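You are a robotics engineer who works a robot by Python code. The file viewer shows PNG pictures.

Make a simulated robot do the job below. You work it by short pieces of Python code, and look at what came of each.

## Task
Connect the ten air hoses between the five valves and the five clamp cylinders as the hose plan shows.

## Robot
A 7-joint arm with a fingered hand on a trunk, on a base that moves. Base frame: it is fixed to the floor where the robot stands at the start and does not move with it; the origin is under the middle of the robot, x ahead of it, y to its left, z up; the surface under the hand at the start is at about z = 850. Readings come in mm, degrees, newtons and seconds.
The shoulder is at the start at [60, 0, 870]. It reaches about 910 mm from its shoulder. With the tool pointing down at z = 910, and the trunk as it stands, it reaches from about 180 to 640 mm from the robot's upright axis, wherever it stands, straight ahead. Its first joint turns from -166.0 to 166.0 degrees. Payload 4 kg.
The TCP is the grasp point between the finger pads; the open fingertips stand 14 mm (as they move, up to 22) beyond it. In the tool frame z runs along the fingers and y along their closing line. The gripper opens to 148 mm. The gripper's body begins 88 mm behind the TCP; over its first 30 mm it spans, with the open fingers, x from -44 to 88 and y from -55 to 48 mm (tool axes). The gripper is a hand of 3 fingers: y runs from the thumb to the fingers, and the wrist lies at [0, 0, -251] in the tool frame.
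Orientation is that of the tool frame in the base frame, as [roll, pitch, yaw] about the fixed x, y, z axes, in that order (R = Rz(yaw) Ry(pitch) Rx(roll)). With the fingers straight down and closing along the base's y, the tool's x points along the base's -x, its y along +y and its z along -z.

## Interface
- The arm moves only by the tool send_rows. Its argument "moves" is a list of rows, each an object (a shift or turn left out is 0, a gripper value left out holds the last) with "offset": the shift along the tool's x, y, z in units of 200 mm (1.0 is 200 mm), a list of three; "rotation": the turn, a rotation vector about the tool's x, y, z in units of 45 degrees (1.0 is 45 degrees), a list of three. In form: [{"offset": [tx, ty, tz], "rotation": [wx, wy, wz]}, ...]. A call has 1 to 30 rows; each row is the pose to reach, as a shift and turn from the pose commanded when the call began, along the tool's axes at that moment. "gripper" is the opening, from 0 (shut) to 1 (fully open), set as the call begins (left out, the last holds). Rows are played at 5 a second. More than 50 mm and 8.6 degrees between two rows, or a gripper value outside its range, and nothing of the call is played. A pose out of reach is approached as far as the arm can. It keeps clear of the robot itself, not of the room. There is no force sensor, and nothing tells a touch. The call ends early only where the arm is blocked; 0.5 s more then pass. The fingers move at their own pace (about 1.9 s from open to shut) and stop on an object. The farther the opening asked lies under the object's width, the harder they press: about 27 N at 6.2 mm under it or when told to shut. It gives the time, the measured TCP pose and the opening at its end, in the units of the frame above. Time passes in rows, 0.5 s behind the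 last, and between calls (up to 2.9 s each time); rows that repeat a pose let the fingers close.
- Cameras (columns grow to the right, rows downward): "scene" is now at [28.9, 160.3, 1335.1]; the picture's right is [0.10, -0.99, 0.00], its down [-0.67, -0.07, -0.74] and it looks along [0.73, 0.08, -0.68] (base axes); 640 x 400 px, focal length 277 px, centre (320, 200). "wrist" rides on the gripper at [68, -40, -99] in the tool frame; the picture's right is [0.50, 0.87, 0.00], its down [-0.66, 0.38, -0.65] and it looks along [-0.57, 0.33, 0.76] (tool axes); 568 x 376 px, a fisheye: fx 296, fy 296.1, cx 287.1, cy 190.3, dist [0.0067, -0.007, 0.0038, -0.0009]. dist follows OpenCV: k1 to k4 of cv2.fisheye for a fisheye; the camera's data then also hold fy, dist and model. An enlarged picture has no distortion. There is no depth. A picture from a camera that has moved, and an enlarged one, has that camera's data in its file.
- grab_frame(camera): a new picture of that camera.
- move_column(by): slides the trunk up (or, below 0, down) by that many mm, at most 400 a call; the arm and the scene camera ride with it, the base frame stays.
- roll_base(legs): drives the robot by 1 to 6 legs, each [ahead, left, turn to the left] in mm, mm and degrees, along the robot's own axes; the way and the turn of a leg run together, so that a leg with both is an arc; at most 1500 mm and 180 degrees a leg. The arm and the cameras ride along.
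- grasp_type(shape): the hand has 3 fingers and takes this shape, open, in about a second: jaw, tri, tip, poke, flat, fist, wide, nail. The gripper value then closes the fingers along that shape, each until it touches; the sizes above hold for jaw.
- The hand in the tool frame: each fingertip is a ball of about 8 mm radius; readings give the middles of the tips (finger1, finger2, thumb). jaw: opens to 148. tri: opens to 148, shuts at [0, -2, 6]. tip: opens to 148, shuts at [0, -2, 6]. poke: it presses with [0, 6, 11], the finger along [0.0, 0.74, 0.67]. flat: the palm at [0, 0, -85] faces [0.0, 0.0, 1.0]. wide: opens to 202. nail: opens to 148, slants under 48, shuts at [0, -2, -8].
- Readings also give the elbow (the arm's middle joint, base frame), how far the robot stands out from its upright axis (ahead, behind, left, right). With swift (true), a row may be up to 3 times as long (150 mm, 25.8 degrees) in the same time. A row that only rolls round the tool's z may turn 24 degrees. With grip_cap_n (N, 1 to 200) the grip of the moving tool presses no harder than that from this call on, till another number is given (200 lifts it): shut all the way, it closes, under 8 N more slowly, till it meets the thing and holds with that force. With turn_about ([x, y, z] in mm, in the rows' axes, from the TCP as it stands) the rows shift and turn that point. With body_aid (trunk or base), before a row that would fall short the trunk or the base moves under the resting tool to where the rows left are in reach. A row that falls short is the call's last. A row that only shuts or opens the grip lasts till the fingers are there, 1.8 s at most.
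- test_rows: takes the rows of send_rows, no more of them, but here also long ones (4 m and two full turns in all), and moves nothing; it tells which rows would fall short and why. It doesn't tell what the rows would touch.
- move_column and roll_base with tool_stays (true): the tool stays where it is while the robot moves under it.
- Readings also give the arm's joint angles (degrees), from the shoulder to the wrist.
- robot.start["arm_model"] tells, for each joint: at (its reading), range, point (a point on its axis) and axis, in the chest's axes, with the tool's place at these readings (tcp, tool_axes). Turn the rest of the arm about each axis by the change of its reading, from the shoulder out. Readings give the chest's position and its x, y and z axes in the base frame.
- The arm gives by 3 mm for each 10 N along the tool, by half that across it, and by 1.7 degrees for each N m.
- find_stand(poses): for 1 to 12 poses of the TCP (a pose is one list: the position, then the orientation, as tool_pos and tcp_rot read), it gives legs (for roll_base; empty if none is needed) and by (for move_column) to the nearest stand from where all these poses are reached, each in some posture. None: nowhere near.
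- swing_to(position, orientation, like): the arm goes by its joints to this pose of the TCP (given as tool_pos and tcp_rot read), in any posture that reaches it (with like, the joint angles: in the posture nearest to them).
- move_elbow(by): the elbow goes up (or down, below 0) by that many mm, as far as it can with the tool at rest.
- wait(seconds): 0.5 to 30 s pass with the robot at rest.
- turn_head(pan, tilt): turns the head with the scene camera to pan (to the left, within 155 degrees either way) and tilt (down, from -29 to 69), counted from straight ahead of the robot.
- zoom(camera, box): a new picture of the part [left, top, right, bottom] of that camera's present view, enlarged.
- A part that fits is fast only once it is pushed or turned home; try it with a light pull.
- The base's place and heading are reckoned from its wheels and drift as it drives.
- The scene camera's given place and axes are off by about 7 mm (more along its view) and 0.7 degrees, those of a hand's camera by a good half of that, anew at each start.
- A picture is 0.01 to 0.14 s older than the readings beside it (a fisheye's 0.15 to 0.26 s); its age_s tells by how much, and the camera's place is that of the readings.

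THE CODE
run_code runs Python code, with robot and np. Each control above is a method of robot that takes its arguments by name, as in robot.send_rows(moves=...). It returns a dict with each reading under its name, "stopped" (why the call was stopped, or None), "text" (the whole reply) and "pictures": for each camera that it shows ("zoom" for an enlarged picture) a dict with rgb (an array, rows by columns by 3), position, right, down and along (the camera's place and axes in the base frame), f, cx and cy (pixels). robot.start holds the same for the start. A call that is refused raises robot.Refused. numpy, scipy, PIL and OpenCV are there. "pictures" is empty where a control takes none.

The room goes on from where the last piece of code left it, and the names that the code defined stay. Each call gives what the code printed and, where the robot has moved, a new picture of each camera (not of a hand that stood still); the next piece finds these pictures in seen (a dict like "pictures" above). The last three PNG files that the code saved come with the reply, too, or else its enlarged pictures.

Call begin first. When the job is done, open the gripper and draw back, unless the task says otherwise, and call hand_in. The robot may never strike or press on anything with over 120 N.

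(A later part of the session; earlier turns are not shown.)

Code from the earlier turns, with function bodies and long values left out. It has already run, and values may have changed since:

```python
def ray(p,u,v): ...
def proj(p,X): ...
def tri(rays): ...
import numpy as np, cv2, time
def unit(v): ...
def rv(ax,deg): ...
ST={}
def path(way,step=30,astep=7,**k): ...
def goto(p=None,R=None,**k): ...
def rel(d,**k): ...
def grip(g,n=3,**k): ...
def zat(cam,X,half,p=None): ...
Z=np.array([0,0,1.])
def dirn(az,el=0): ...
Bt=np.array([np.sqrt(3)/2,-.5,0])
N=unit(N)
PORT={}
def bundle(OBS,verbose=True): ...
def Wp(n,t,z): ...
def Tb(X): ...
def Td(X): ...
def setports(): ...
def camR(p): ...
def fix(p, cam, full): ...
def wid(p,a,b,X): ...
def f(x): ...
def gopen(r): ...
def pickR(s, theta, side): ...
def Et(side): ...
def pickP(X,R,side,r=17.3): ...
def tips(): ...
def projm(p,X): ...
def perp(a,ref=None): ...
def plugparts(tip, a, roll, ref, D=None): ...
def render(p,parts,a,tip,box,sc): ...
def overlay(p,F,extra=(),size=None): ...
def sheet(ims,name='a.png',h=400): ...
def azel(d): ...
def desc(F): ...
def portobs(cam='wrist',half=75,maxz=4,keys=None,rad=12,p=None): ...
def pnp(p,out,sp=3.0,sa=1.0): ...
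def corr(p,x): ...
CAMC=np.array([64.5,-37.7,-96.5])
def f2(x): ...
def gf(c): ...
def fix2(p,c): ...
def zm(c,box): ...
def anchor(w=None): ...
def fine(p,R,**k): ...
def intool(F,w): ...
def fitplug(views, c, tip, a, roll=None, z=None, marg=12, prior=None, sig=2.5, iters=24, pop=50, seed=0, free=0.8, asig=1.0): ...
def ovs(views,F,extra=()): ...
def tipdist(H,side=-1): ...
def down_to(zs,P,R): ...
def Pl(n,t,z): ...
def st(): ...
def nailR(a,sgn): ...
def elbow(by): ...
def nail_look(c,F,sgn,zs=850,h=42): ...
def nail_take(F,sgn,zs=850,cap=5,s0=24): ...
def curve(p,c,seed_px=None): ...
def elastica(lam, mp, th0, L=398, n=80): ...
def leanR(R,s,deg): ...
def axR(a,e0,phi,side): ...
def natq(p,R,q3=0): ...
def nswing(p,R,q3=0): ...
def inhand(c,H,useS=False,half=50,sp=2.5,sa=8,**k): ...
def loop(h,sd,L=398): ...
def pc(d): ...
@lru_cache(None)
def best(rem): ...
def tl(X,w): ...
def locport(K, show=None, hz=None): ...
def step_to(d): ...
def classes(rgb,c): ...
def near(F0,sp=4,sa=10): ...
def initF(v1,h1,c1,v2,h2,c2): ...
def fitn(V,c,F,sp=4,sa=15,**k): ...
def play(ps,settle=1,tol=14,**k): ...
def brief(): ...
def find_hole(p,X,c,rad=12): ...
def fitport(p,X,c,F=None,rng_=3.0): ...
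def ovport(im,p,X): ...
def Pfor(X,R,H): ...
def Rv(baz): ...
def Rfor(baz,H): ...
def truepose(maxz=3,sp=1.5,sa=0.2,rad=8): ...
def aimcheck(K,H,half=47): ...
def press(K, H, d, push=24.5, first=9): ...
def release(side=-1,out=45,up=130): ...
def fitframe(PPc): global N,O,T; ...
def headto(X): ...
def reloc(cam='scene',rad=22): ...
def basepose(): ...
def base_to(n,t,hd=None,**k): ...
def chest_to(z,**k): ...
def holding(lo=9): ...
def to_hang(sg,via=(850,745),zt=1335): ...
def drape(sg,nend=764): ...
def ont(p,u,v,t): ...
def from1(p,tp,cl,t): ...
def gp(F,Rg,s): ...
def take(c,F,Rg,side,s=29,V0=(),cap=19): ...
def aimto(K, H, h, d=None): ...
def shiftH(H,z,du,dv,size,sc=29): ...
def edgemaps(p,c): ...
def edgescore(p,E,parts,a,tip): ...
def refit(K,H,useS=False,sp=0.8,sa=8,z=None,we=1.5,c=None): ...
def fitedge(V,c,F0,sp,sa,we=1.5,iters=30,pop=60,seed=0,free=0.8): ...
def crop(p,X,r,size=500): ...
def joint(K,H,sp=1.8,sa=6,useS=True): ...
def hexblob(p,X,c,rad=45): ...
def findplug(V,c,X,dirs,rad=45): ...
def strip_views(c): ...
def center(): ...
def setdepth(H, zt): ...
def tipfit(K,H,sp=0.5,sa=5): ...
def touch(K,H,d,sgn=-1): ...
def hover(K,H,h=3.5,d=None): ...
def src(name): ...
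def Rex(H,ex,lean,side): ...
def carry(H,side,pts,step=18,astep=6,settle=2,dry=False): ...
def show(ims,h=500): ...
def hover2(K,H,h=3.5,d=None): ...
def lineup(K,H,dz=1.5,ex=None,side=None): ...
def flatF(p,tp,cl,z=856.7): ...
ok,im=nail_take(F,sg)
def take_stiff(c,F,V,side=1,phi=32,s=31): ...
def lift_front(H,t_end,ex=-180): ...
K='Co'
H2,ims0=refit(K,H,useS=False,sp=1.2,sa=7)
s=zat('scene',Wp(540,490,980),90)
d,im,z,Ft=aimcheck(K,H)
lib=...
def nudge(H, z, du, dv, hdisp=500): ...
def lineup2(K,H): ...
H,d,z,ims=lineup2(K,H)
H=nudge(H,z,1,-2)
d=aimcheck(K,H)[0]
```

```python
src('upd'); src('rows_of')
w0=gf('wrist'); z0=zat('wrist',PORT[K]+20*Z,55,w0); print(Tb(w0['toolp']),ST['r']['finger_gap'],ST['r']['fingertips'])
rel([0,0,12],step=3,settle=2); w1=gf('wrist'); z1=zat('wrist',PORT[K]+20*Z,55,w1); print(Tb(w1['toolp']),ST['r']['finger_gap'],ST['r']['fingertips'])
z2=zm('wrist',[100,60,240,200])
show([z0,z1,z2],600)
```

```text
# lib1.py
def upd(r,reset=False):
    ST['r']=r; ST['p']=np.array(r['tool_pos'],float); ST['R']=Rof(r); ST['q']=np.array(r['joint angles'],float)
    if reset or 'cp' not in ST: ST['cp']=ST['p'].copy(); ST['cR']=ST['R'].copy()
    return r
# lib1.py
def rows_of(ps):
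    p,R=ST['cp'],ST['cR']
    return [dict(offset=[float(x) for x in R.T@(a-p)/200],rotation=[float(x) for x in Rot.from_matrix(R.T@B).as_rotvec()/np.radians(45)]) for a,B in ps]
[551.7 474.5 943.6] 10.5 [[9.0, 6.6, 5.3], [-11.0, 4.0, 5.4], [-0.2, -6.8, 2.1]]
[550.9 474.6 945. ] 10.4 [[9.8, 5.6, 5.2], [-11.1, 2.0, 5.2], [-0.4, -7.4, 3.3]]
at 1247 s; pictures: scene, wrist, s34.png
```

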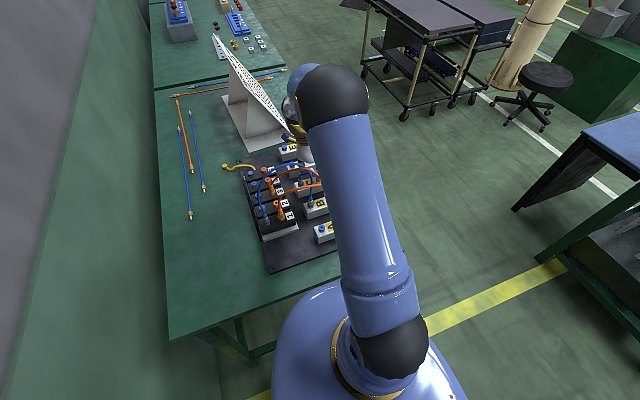

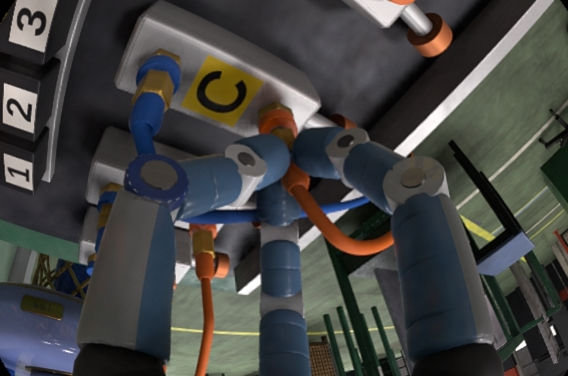

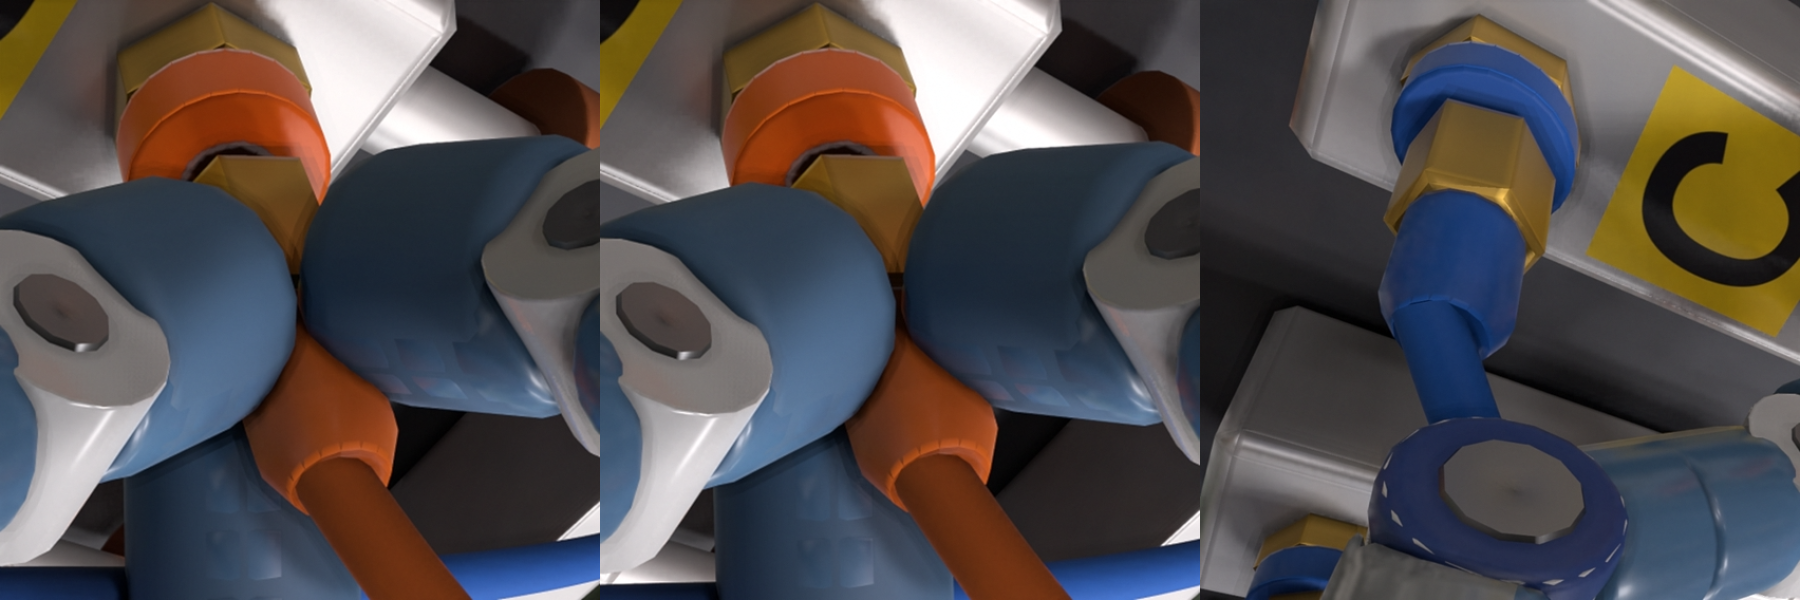

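```python
anchor()
w,x,out=truepose(); z=corr(zat('wrist',PORT[K]+20*Z,55,w),x)
Fv=dict(tip=PORT[K]-10*Z,a=Z)
Xp,s_=fitport(z,PORT[K],'o',Fv); print(Td(x[:3]),Td(Xp-PORT[K]),s_)
Fv=dict(tip=Xp-10*Z,a=Z)
Ff=fitedge([z],'o',Fv,0.8,7); print(desc(Ff), Td(Ff['tip']-Xp))
f=np.array(ST['r']['fingertips'],float); tp=w['toolp']+x[:3]
print('tips rel. hole',[Td(tp+w['toolR']@q-Xp) for q in f], 'mean',Td(tp+w['toolR']@f.mean(0)-Xp))
show([ovport(overlay(z,Fv),z,Xp),ovport(overlay(z,Ff),z,Xp)],800)
```

```text
[0. 0. 0.] [0.7 2.4 0. ] 106.08467757576396
tip [549.9 474.3 906.4] hosedir az,el [175.   85.5] score 129 [ 1.5 -0.4 -9.6]
tips rel. hole [array([ -3.4, -10.4,  25.2]), array([-1.6, 10.7, 24.5]), array([ 8.8,  0.8, 24.2])] mean [ 1.3  0.4 24.6]
at 1247 s; pictures: s35.png
```

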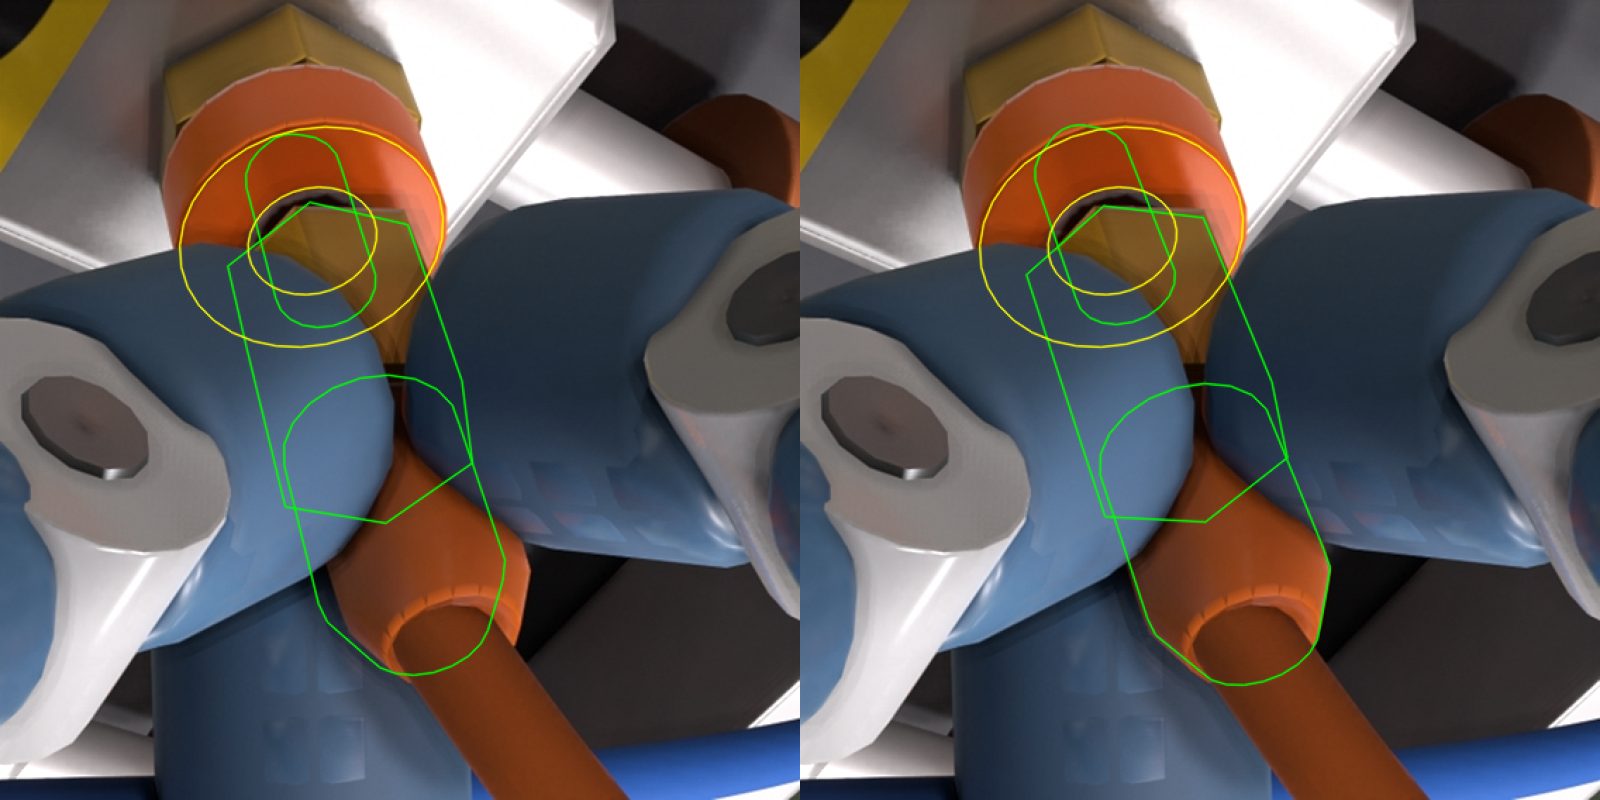

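```python
lib=r'''
def tiltabout(X,az,deg,**k):
    D=rv(np.cross(Z,dirn(az)),deg); goto(X+D@(ST['cp']-X),D@ST['cR'],step=2,astep=1.5,**k)
def pushsteps(steps,K):
    R=ST['cR']; zt=R[:,2]; Cm=0.15*np.eye(3)+0.15*np.outer(zt,zt); give=Cm@Z; lat=(give-give[2]*Z)/give[2]
    P=ST['cp'].copy(); p0=gf('wrist')['toolp']; ims=[]
    for dp,ex in steps:
        goto(P-dp*Z-lat*ex,R,step=2.5,settle=2,tol=20); w=gf('wrist'); m=w['toolp']-p0
        print('  cmd %.1f moved'%dp,Td(m),'gap',ST['r']['finger_gap']); ims.append(zat('wrist',PORT[K]+12*Z,47,w)['rgb'])
    return ims
'''
open('lib24.py','a').write(lib); exec(lib)
rel([0,0,1.5],settle=1)
tiltabout(Xp-3*Z,10,4.5,settle=2)
w=gf('wrist'); z=zat('wrist',PORT[K]+20*Z,55,w)
ims=pushsteps([(4,3),(8,6),(11,7)],K)
show([ovport(overlay(z,dict(tip=Xp-10*Z,a=Z)),z,Xp)]+ims)
```

```text
cmd 4.0 moved [ 0.1  0.1 -0.2] gap 9.6
  cmd 8.0 moved [-0.3 -0.3 -0.8] gap 9.6
  cmd 11.0 moved [-0.3 -0.1 -1.1] gap 10.1
at 1252 s; pictures: scene, wrist, s36.png
```

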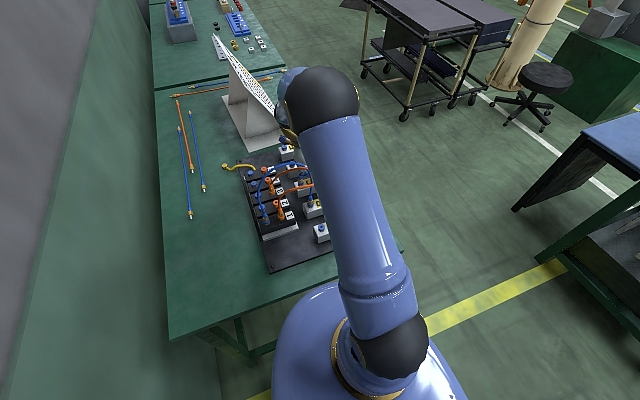

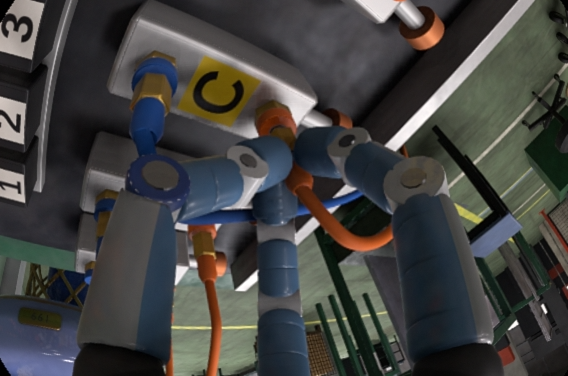

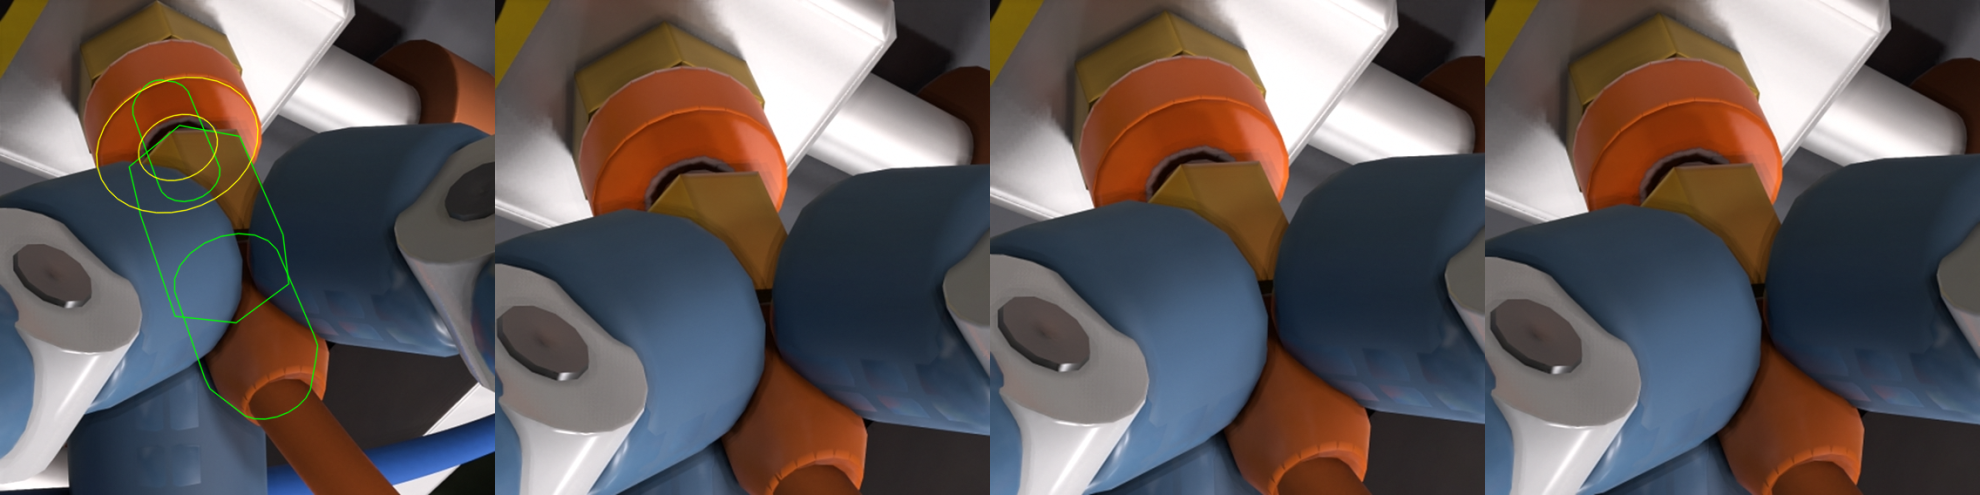

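```python
z0=gf('wrist')['toolp'][2]
Xq=Xp-3*Z-11*Z
for i in range(3):
    tiltabout(Xq,190,1.5,settle=1,tol=20); w=gf('wrist'); print('untilt',i,Tb(w['toolp']),ST['r']['fingertips'])
    if w['toolp'][2]<z0-2.5: break
P=ST['cp'].copy()
if w['toolp'][2]>z0-2.5:
    for r,az in [(2,180),(2,240),(2,300),(2,0),(2,60),(2,120),(3.5,180),(3.5,240),(3.5,300),(3.5,0),(3.5,60),(3.5,120)]:
        goto(P+r*dirn(az),step=2,settle=1,tol=20); w=gf('wrist'); print(r,az,Tb(w['toolp']),ST['r']['fingertips'])
        if w['toolp'][2]<z0-2.5: break
show([zat('wrist',PORT[K]+12*Z,47,w)])
```

```text
untilt 0 [551.1 476.  943.4] [[9.4, 5.9, 6.1], [-9.8, -1.0, 4.3], [0.2, -6.8, 1.6]]
untilt 1 [551.3 476.  944. ] [[9.4, 5.9, 6.1], [-9.8, -1.0, 4.3], [0.2, -6.8, 1.6]]
untilt 2 [550.4 475.4 943.4] [[9.4, 5.9, 6.1], [-11.3, -1.1, 4.1], [0.2, -6.8, 1.6]]
2 180 [549.8 475.  942.7] [[10.4, 6.2, 4.9], [-11.0, -1.0, 3.0], [0.2, -6.8, 1.6]]
2 240 [549.7 474.1 943.4] [[10.4, 6.2, 4.9], [-11.0, -1.0, 3.0], [0.2, -6.8, 1.6]]
2 300 [549.9 474.2 943.3] [[10.4, 6.2, 4.9], [-11.8, 0.0, 4.5], [0.2, -6.8, 1.6]]
2 0 [550.5 474.9 943.3] [[10.4, 6.2, 4.9], [-11.8, 0.0, 4.5], [0.2, -6.8, 1.6]]
2 60 [550.3 475.9 942.7] [[10.4, 6.2, 4.9], [-10.5, -0.7, 3.8], [0.2, -6.8, 1.6]]
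2 120 [550.1 475.8 942.7] [[10.4, 6.2, 4.9], [-10.5, -0.7, 3.8], [0.2, -6.8, 1.6]]
3.5 180 [549.9 474.6 943. ] [[10.4, 6.2, 4.9], [-11.1, -0.5, 2.8], [-0.1, -6.6, 2.6]]
3.5 240 [549.3 474.1 943.9] [[8.7, 6.4, 5.5], [-11.1, -0.5, 2.8], [-0.1, -6.6, 2.6]]
3.5 300 [550.3 474.4 944.1] [[8.7, 6.4, 5.5], [-11.1, -0.5, 2.8], [-0.1, -6.9, 2.4]]
3.5 0 [551.7 475.2 943.5] [[10.7, 6.4, 5.5], [-10.3, 0.1, 2.9], [-0.1, -6.9, 2.4]]
3.5 60 [551.3 475.8 943.3] [[10.7, 6.4, 5.5], [-9.3, 0.2, 3.2], [-0.1, -6.9, 2.4]]
3.5 120 [550.7 476.1 943.4] [[10.7, 6.4, 5.5], [-9.9, -0.5, 3.0], [-0.1, -6.9, 2.4]]
at 1261 s; pictures: scene, wrist, s37.png
```

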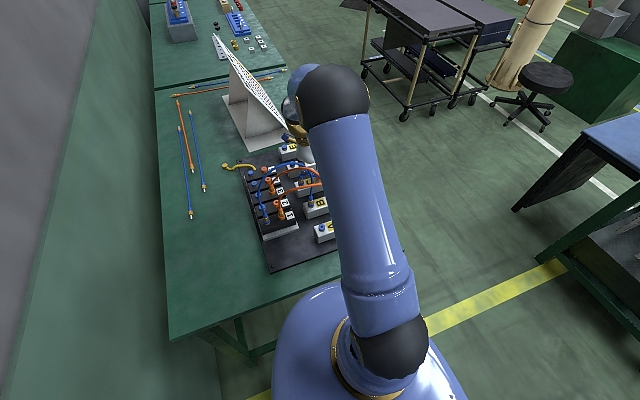

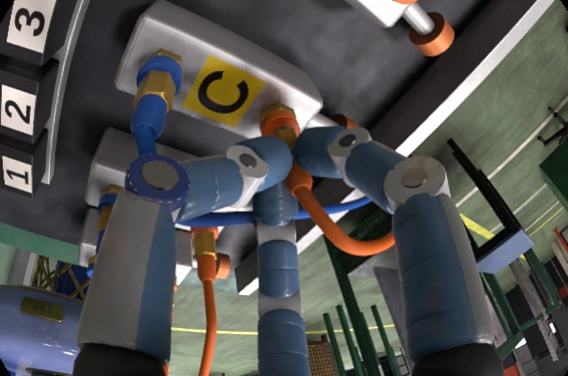

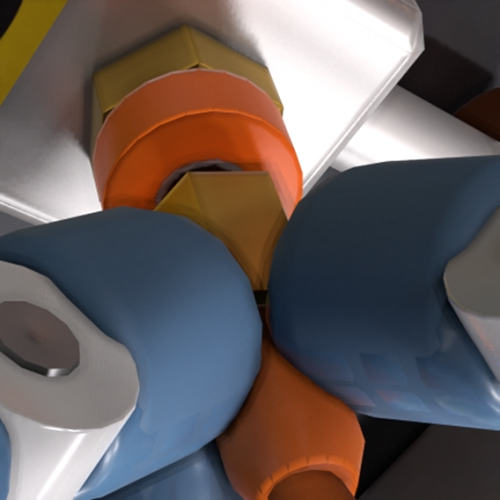

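```python
goto(P+11*Z,step=3,settle=2,tol=20); w=gf('wrist'); print(Tb(w['toolp']))
for h in (16,22,30):
    goto(P+h*Z,step=2.5,settle=2,tol=20); w=gf('wrist'); print(h,Tb(w['toolp']),ST['r']['fingertips'],ST['r']['finger_gap'])
w=anchor(); z=zat('wrist',w['toolp']+w['toolR']@(H[0]+20*H[1]),55,w)
H2,ims=refit(K,H,sp=1.0,sa=8,z=z)
show([z]+ims,700)
```

```text
[550.5 474.8 944.9]
16 [549.4 474.  945. ] [[10.1, 5.5, 5.3], [-11.0, -2.6, 4.0], [-0.2, -8.2, 3.8]] 9.1
22 [549.2 474.  957.5] [[9.4, -2.7, 5.1], [-10.3, -2.3, 5.4], [0.4, -12.5, 5.9]] 4.7
30 [548.8 474.6 962. ] [[8.7, -1.4, 5.8], [-8.0, -1.0, 5.4], [-0.3, -7.8, 6.2]] 1.2
refit tip [  1.2 -13.2  37.5] moved [ 0.9 -5.9 -1.8] turn 12.0 phi 25.1 score 10
at 1268 s; pictures: scene, wrist, s38.png
```

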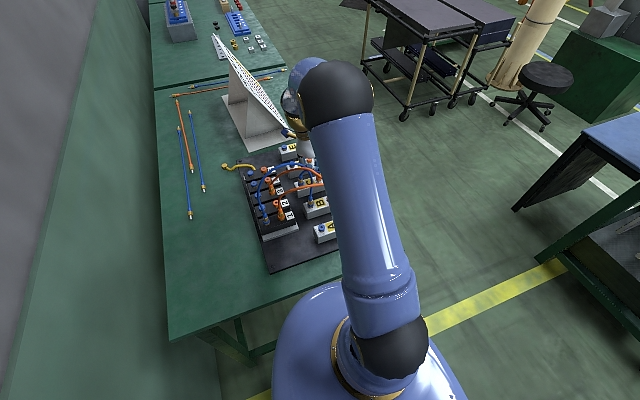

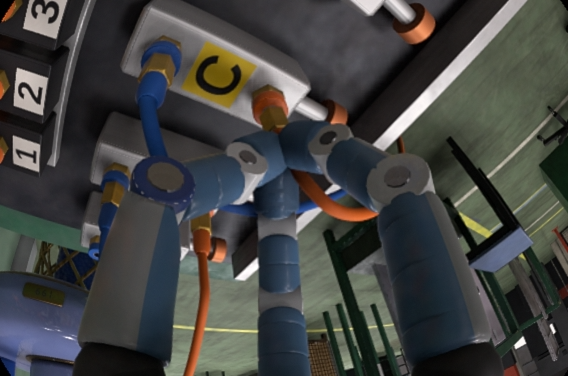

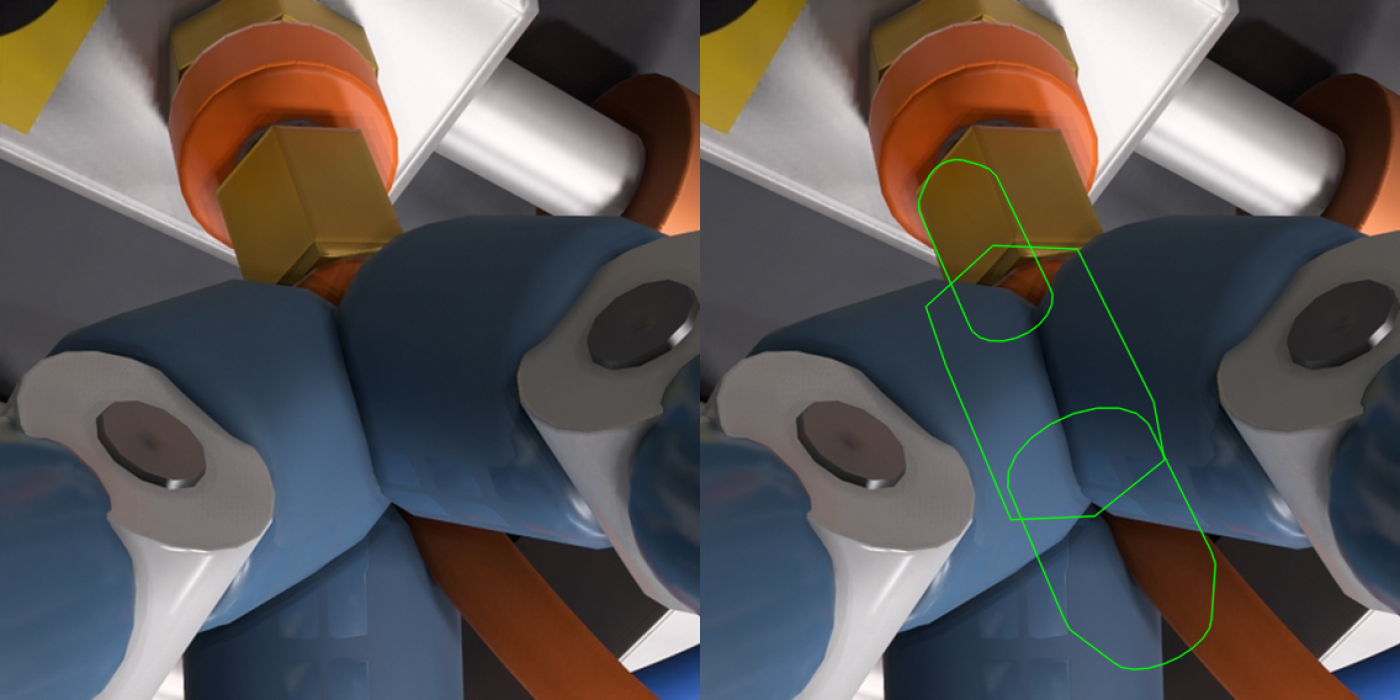

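```python
grip(gopen(20),4); p=ST['cp']; R=ST['cR']
path([(p+25*Z,R),(p+60*Z+15*dirn(-40),R),(p+95*Z+50*dirn(-70),R)],step=8,settle=2); w=anchor()
za=zat('wrist',PORT['Co']+18*Z,35,w); zb=zat('wrist',PORT['Cb']+18*Z,35,w)
show([w,za,zb],600)
```

```text
at 1274 s; pictures: scene, wrist, s39.png
```

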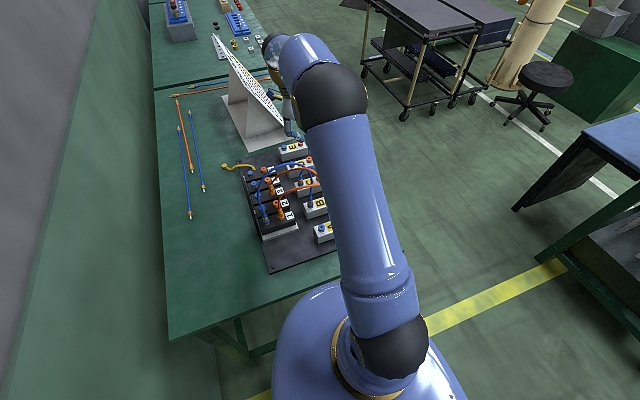

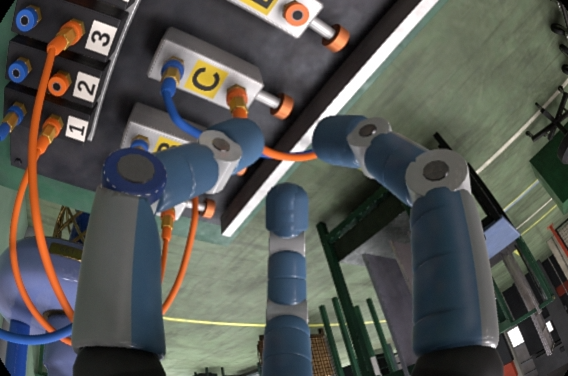

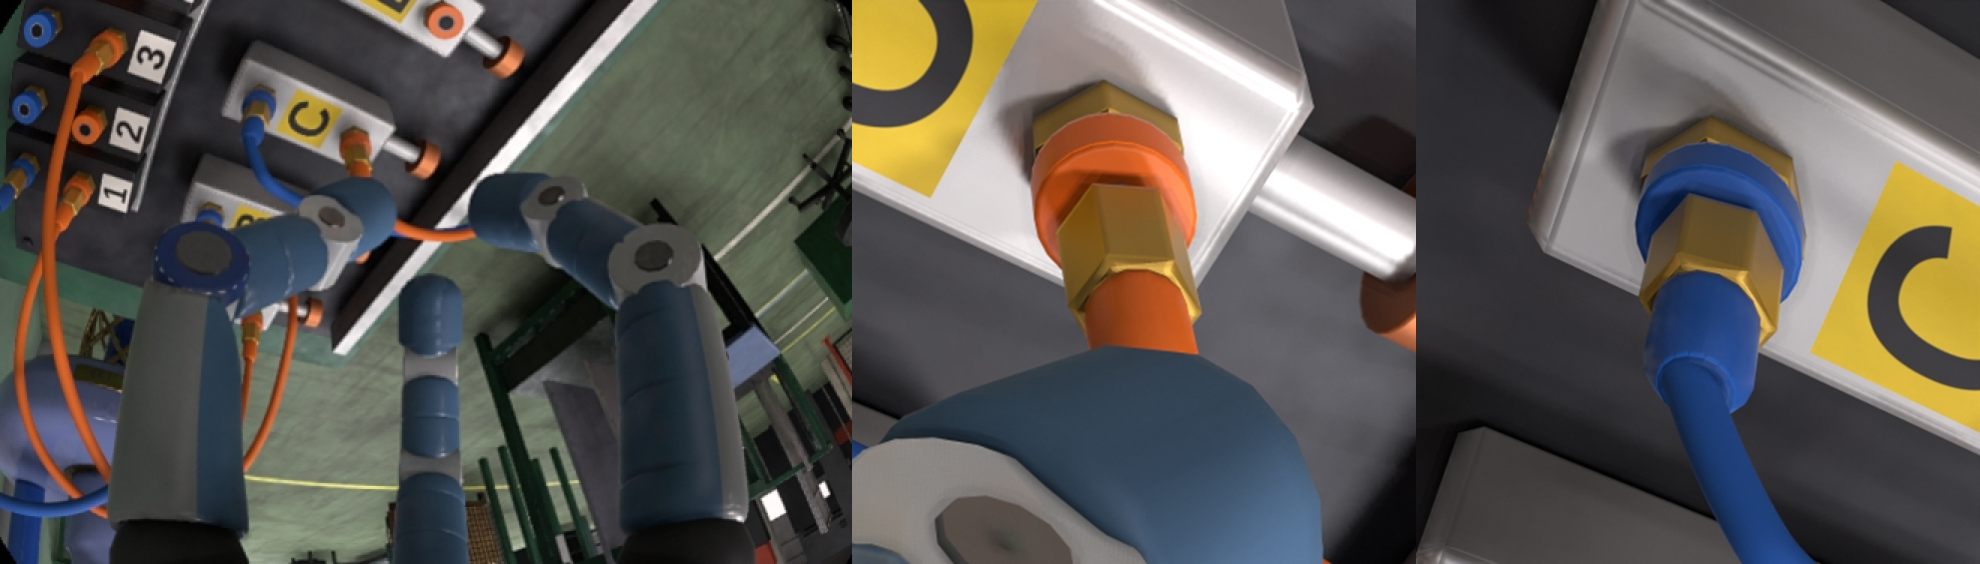

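```python
lib=r'''
CR=np.array([0.50,0.866,0.0]); CA=unit([-0.57,0.33,0.76]); CR=unit(CR-CA*(CR@CA)); CD=np.cross(CA,CR)
def camlook(C,X,du=0,dv=0):
    # wrist camera at C, X seen du,dv degrees right of / below the picture's middle
    az,el=azel(np.array(X)-C); al=dirn(az+du,el+dv); r=unit(np.cross(al,Z)); dn=np.cross(al,r)
    R=np.c_[r,dn,al]@np.c_[CR,CD,CA].T
    return np.array(C)-R@CAMC,R
'''
open('lib24.py','a').write(lib); exec(lib)
P_,R_=camlook(Wp(300,640,985),PORT['Co']+10*Z,du=-13,dv=-12)
print(Tb(P_),azel(-R_[:,2]),azel(R_@Bt))
P_,R_=camlook(Wp(290,650,985),PORT['Co']+10*Z,du=13,dv=12)
print(Tb(P_),azel(-R_[:,2]),azel(R_@Bt))
```

```text
[377.9 555.8 943.3] [132.9 -17.8] [133.   72.2]
[403.  605.  994.6] [158.5 -42.2] [158.5  47.8]
at 1274 s; pictures: none, as the robot has not moved
```

```python
lib=r'''
def camlook(C,X,du=0,dv=0):
    # wrist camera at C (picture's top toward the floor), X seen du,dv degrees right of / below the picture's middle
    az,el=azel(np.array(X)-C); al=dirn(az-du,el-dv); r=-unit(np.cross(al,Z)); dn=np.cross(al,r)
    R=np.c_[r,dn,al]@np.c_[CR,CD,CA].T
    return np.array(C)-R@CAMC,R
'''
open('lib24.py','a').write(lib); exec(lib)
P_,R_=camlook(Wp(290,630,990),PORT['Co']+10*Z,du=13,dv=12)
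print(Tb(P_),azel(-R_[:,2]),azel(R_@Bt))
path([(Wp(540,430,1180),None),(Wp(340,560,1150),None)])
nswing(P_+100*Z-30*N,R_,q3=15)
goto(P_,R_,settle=2); w=anchor()
ims=[zat('wrist',PORT[k]+15*Z,22,w) for k in ['Co','Cb','Bo','Ao']]
show([w],700); show([i['rgb'][::-1,::-1] for i in ims])
```

```text
[367.7 554.1 934.4] [135.5  64.9] [135.5 -25.1]
like [  64.3   37.8   27.    85.3   10.5   59.6 -153.3] 0.0
t 1280.8 tcp [ 337.9  553.4 1033.8] err [0. 0. 0.] gap 22.9 q [  65   38   28   85   10   60 -153] base [ 636.7 1051.5] hd -89.7 chest 1139
at 1282 s; pictures: scene, wrist, s40.png, s41.png
```

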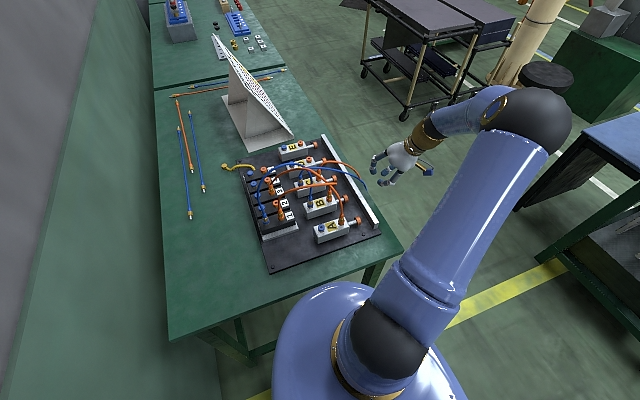

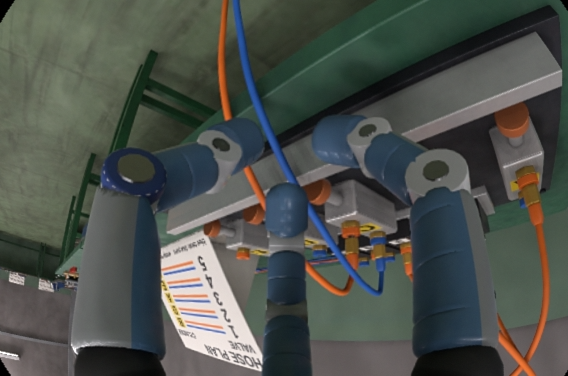

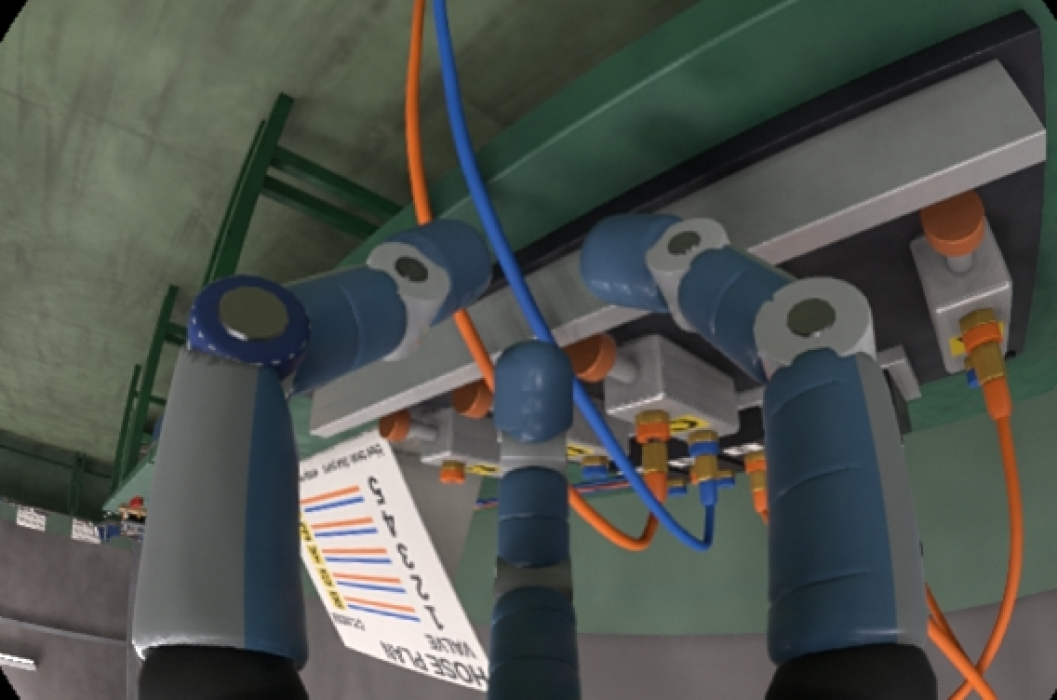

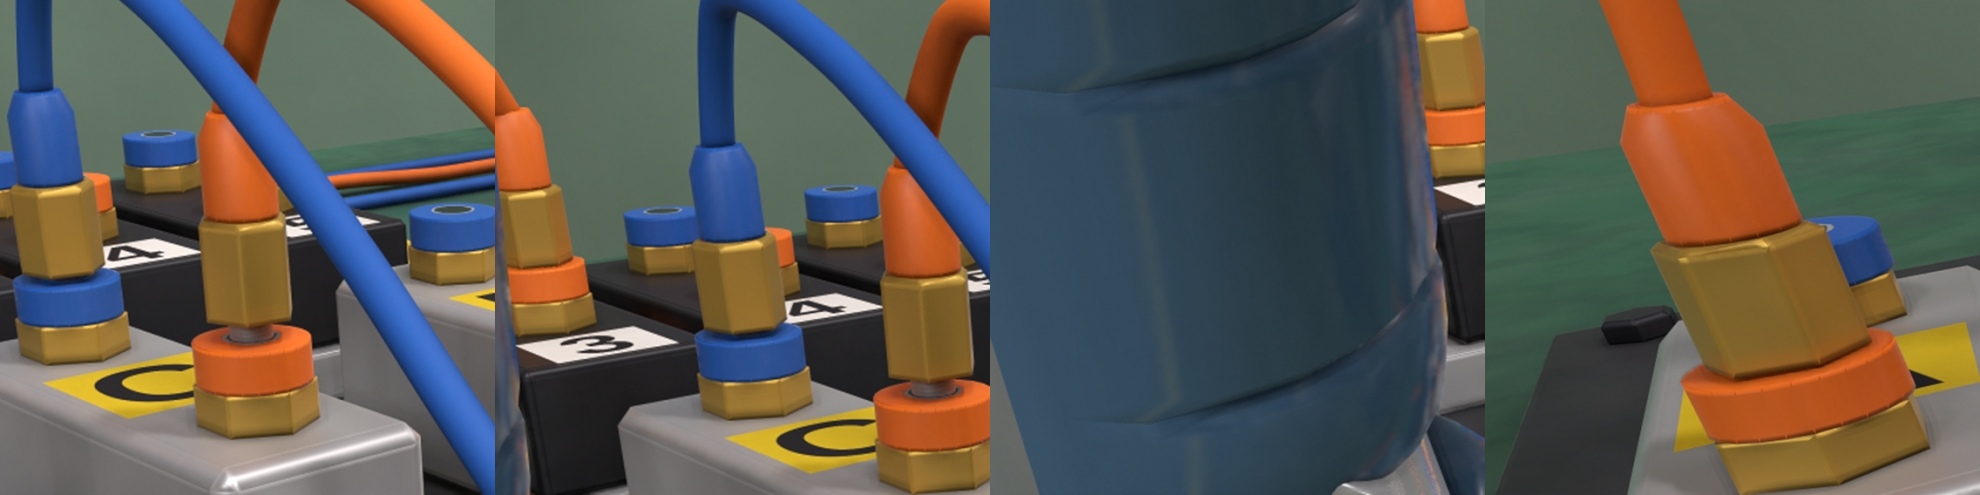

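```python
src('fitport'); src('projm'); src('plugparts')
wS=w
def gapof(z,k):
    best=None
    Fv=dict(tip=PORT[k]-13*Z,a=Z)
    Ff=fitedge([z],k[1],Fv,2.0,3)
    return Ff
s=zat('scene',Wp(520,480,960),75)
def grid(p,pts,col=(255,255,0)):
    im=p['rgb'].copy()
    for X in pts:
        u,v=proj(p,X); cv2.circle(im,(int(u),int(v)),2,col,-1)
    return im
big=[zat('wrist',PORT[k]+2*Z,9,wS)['rgb'][::-1,::-1] for k in ['Co','Cb','3o','Ao']]
show(big); show([s],800)
```

```text
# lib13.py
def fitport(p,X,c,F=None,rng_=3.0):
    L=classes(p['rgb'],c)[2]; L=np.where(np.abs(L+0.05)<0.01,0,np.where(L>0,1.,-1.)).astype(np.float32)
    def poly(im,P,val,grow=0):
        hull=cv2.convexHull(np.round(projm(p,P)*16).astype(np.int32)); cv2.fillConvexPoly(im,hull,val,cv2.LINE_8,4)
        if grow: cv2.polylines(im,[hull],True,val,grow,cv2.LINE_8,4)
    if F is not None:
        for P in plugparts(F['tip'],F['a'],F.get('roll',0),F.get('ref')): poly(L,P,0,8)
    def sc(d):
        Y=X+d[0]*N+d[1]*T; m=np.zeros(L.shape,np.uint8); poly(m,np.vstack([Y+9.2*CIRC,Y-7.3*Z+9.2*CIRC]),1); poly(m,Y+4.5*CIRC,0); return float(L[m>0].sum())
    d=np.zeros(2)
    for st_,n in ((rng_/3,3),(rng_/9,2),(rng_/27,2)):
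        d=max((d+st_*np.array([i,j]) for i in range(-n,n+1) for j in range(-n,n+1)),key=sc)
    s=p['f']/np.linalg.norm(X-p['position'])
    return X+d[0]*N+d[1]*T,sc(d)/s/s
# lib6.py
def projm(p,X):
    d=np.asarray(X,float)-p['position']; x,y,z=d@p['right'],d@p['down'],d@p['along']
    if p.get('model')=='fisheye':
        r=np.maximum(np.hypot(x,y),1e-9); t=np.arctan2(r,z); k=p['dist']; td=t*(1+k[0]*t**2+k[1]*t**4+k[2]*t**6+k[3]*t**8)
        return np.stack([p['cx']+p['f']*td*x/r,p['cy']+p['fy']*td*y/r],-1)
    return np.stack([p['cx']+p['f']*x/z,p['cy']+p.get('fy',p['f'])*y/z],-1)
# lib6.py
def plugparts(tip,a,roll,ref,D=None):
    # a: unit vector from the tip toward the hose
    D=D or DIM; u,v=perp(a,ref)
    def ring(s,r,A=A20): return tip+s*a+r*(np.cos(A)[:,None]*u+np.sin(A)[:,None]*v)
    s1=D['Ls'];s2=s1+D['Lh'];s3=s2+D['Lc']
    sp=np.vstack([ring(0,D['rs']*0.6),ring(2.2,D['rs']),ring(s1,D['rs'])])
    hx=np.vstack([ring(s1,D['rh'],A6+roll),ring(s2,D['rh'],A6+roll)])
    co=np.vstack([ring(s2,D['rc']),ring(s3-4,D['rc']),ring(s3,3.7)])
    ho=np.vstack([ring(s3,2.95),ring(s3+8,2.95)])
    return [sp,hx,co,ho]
at 1282 s; pictures: s42.png, s43.png
```

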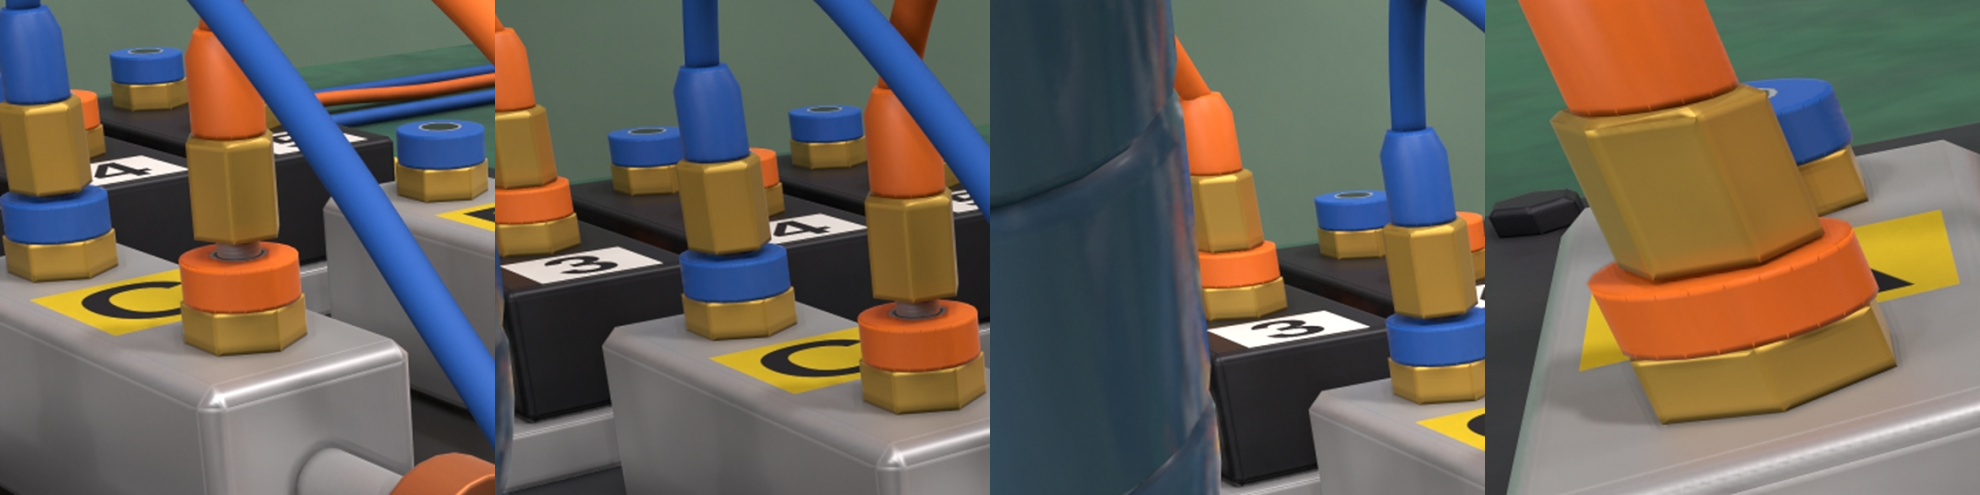

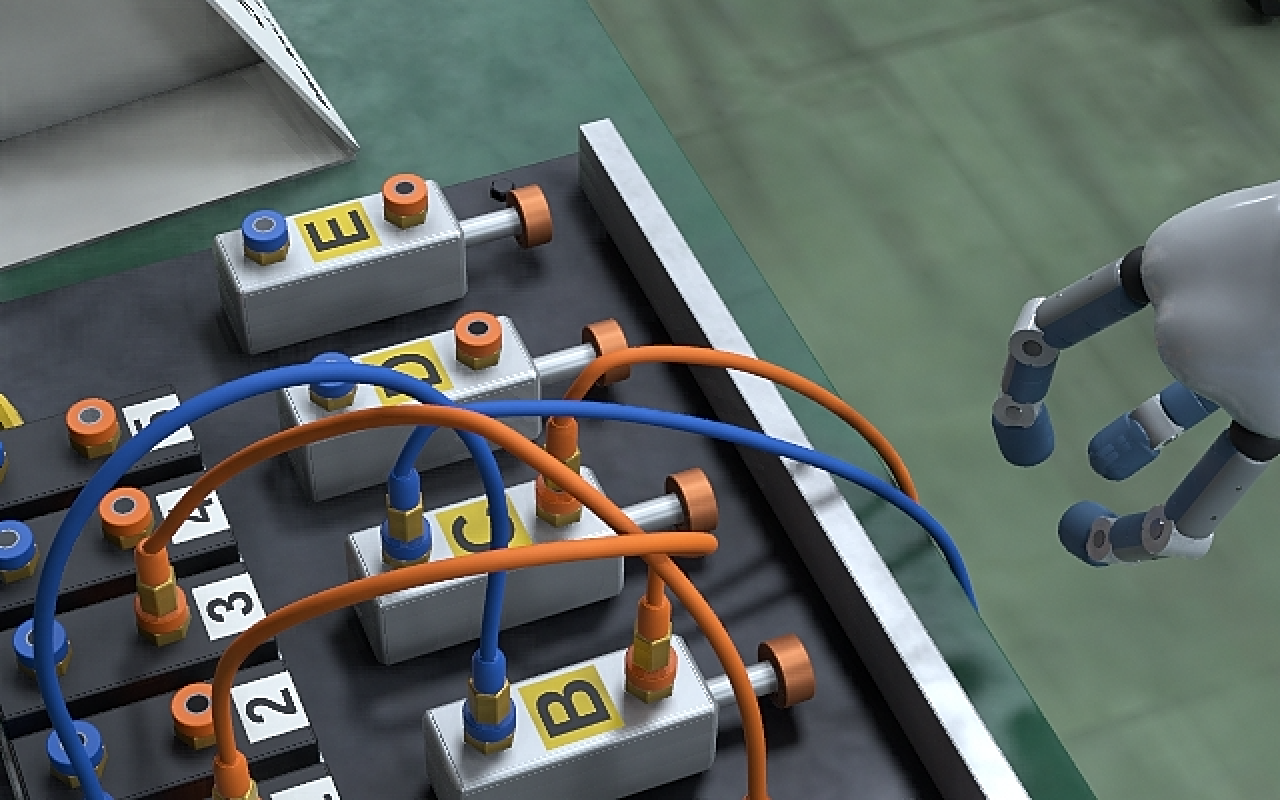

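```python
lib=r'''
def dense(P,n=12):
    P=np.array(P,float); return np.vstack([P[i]+(P[i+1]-P[i])*k/n for i in range(len(P)-1) for k in range(n)]+[P[-1]])
def curve3(p1,P1,k1,p2,P2,k2):
    D=dense(P2)*k2; R2=[ray(p2,*q) for q in D]; out=[]
    for q in np.array(P1,float)*k1:
        r1=ray(p1,*q); res=[tri([r1,r]) for r in R2]; i=int(np.argmin([e[0] for X,e in res])); out.append(res[i][0]); print('  ',Tb(res[i][0]),res[i][1][0])
    return np.array(out)
'''
open('lib24.py','a').write(lib); exec(lib)
ks=s['rgb'].shape[0]/800; kw=376/700
print('blue'); cb=curve3(s,[(403,470),(412,440),(435,420),(480,410),(550,407),(620,413),(700,428),(780,448),(850,475),(900,502),(945,545)],ks,wS,[(710,505),(710,535),(700,547),(680,538),(650,500),(620,460),(580,398),(540,330),(505,262),(475,185),(455,110),(440,0)],kw)
print('orange'); co=curve3(s,[(562,415),(575,385),(600,365),(650,353),(700,355),(760,368),(820,398),(870,437),(900,470)],ks,wS,[(655,505),(650,535),(635,545),(610,535),(575,495),(490,375),(460,315),(425,215),(413,110),(420,0)],kw)
```

```text
blue
   [583.1 381.2 844. ] 0.18
   [605.3 475.7 966.4] 0.05
   [583.2 432.6 925.6] 0.0
   [572.4 455.  948.8] 0.07
   [556.5 486.4 975.1] 0.06
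   [529.7 487.2 962.5] 0.01
   [498.9 491.1 946.5] 0.07
   [488.  533.6 974. ] 0.05
   [435.8 497.6 901.7] 0.11
   [411.5 498.9 876.7] 0.1
   [388.5 502.5 844.1] 0.14
orange
   [546.6 472.8 953.9] 0.1
   [541.5 472.6 967.6] 0.17
   [531.7 472.5 973.7] 0.1
   [506.2 459.7 958.7] 0.0
   [495.3 479.8 972.4] 0.01
   [472.2 483.7 960.8] 0.03
   [441.  476.4 926. ] 0.0
   [412.9 471.5 888.5] 0.39
   [397.2 473.2 864.1] 0.29
at 1282 s; pictures: none, as the robot has not moved
```

```python
goto(Wp(335,560,1050),step=20)
nswing(Wp(420,470,1150),Rv(-90),q3=5)
R=Rv(-90); X=PORT['Co']; zt=904.3+34.5+6
def at(cn,ct,z): return Wp(547.8+cn+0.3,472.3+ct+1.7,z)
path([(at(18,-55,1100),R),(at(18,-55,zt+20),R)],step=15,settle=2); w=anchor()
path([(at(19,-52,zt),R),(at(19,-8,zt),R)],step=6,settle=2); w=gf('wrist'); brief(); i1=w['rgb']
goto(at(0,0,zt),R,step=4,settle=2); w,x,out=truepose(); brief(); print(Td(x[:3]),len(out),Tb(w['toolp']+x[:3]))
z=corr(zat('wrist',X+15*Z,55,w),x)
show([i1,ovport(overlay(z,dict(tip=X-11.7*Z,a=Z)),z,X)],600)
```

```text
like [26.1 38.6  6.6 54.1 -4.1 87.4 99.3] 0.0
t 1288.3 tcp [ 420.   469.4 1149.8] err [0. 0. 0.] gap 22.9 q [25 39  5 54 -3 87 99] base [ 636.7 1051.5] hd -89.7 chest 1140 
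t 1296.0 tcp [567.9 464.7 947.6] err [ 0.8 -1.3  2.8] gap 23.5 q [ 12  42   7  86  -6  53 117] base [ 636.7 1051.5] hd -89.7 chest 1139 
t 1299.0 tcp [547.9 472.1 948.1] err [-0.2 -1.9  3.3] gap 23.1 q [ 14  41   7  87  -6  52 114] base [ 636.7 1051.5] hd -89.7 chest 1139 
[-1.2 -1.8 -0. ] 4 [547.9 469.2 947.9]
at 1299 s; pictures: scene, wrist, s44.png
```

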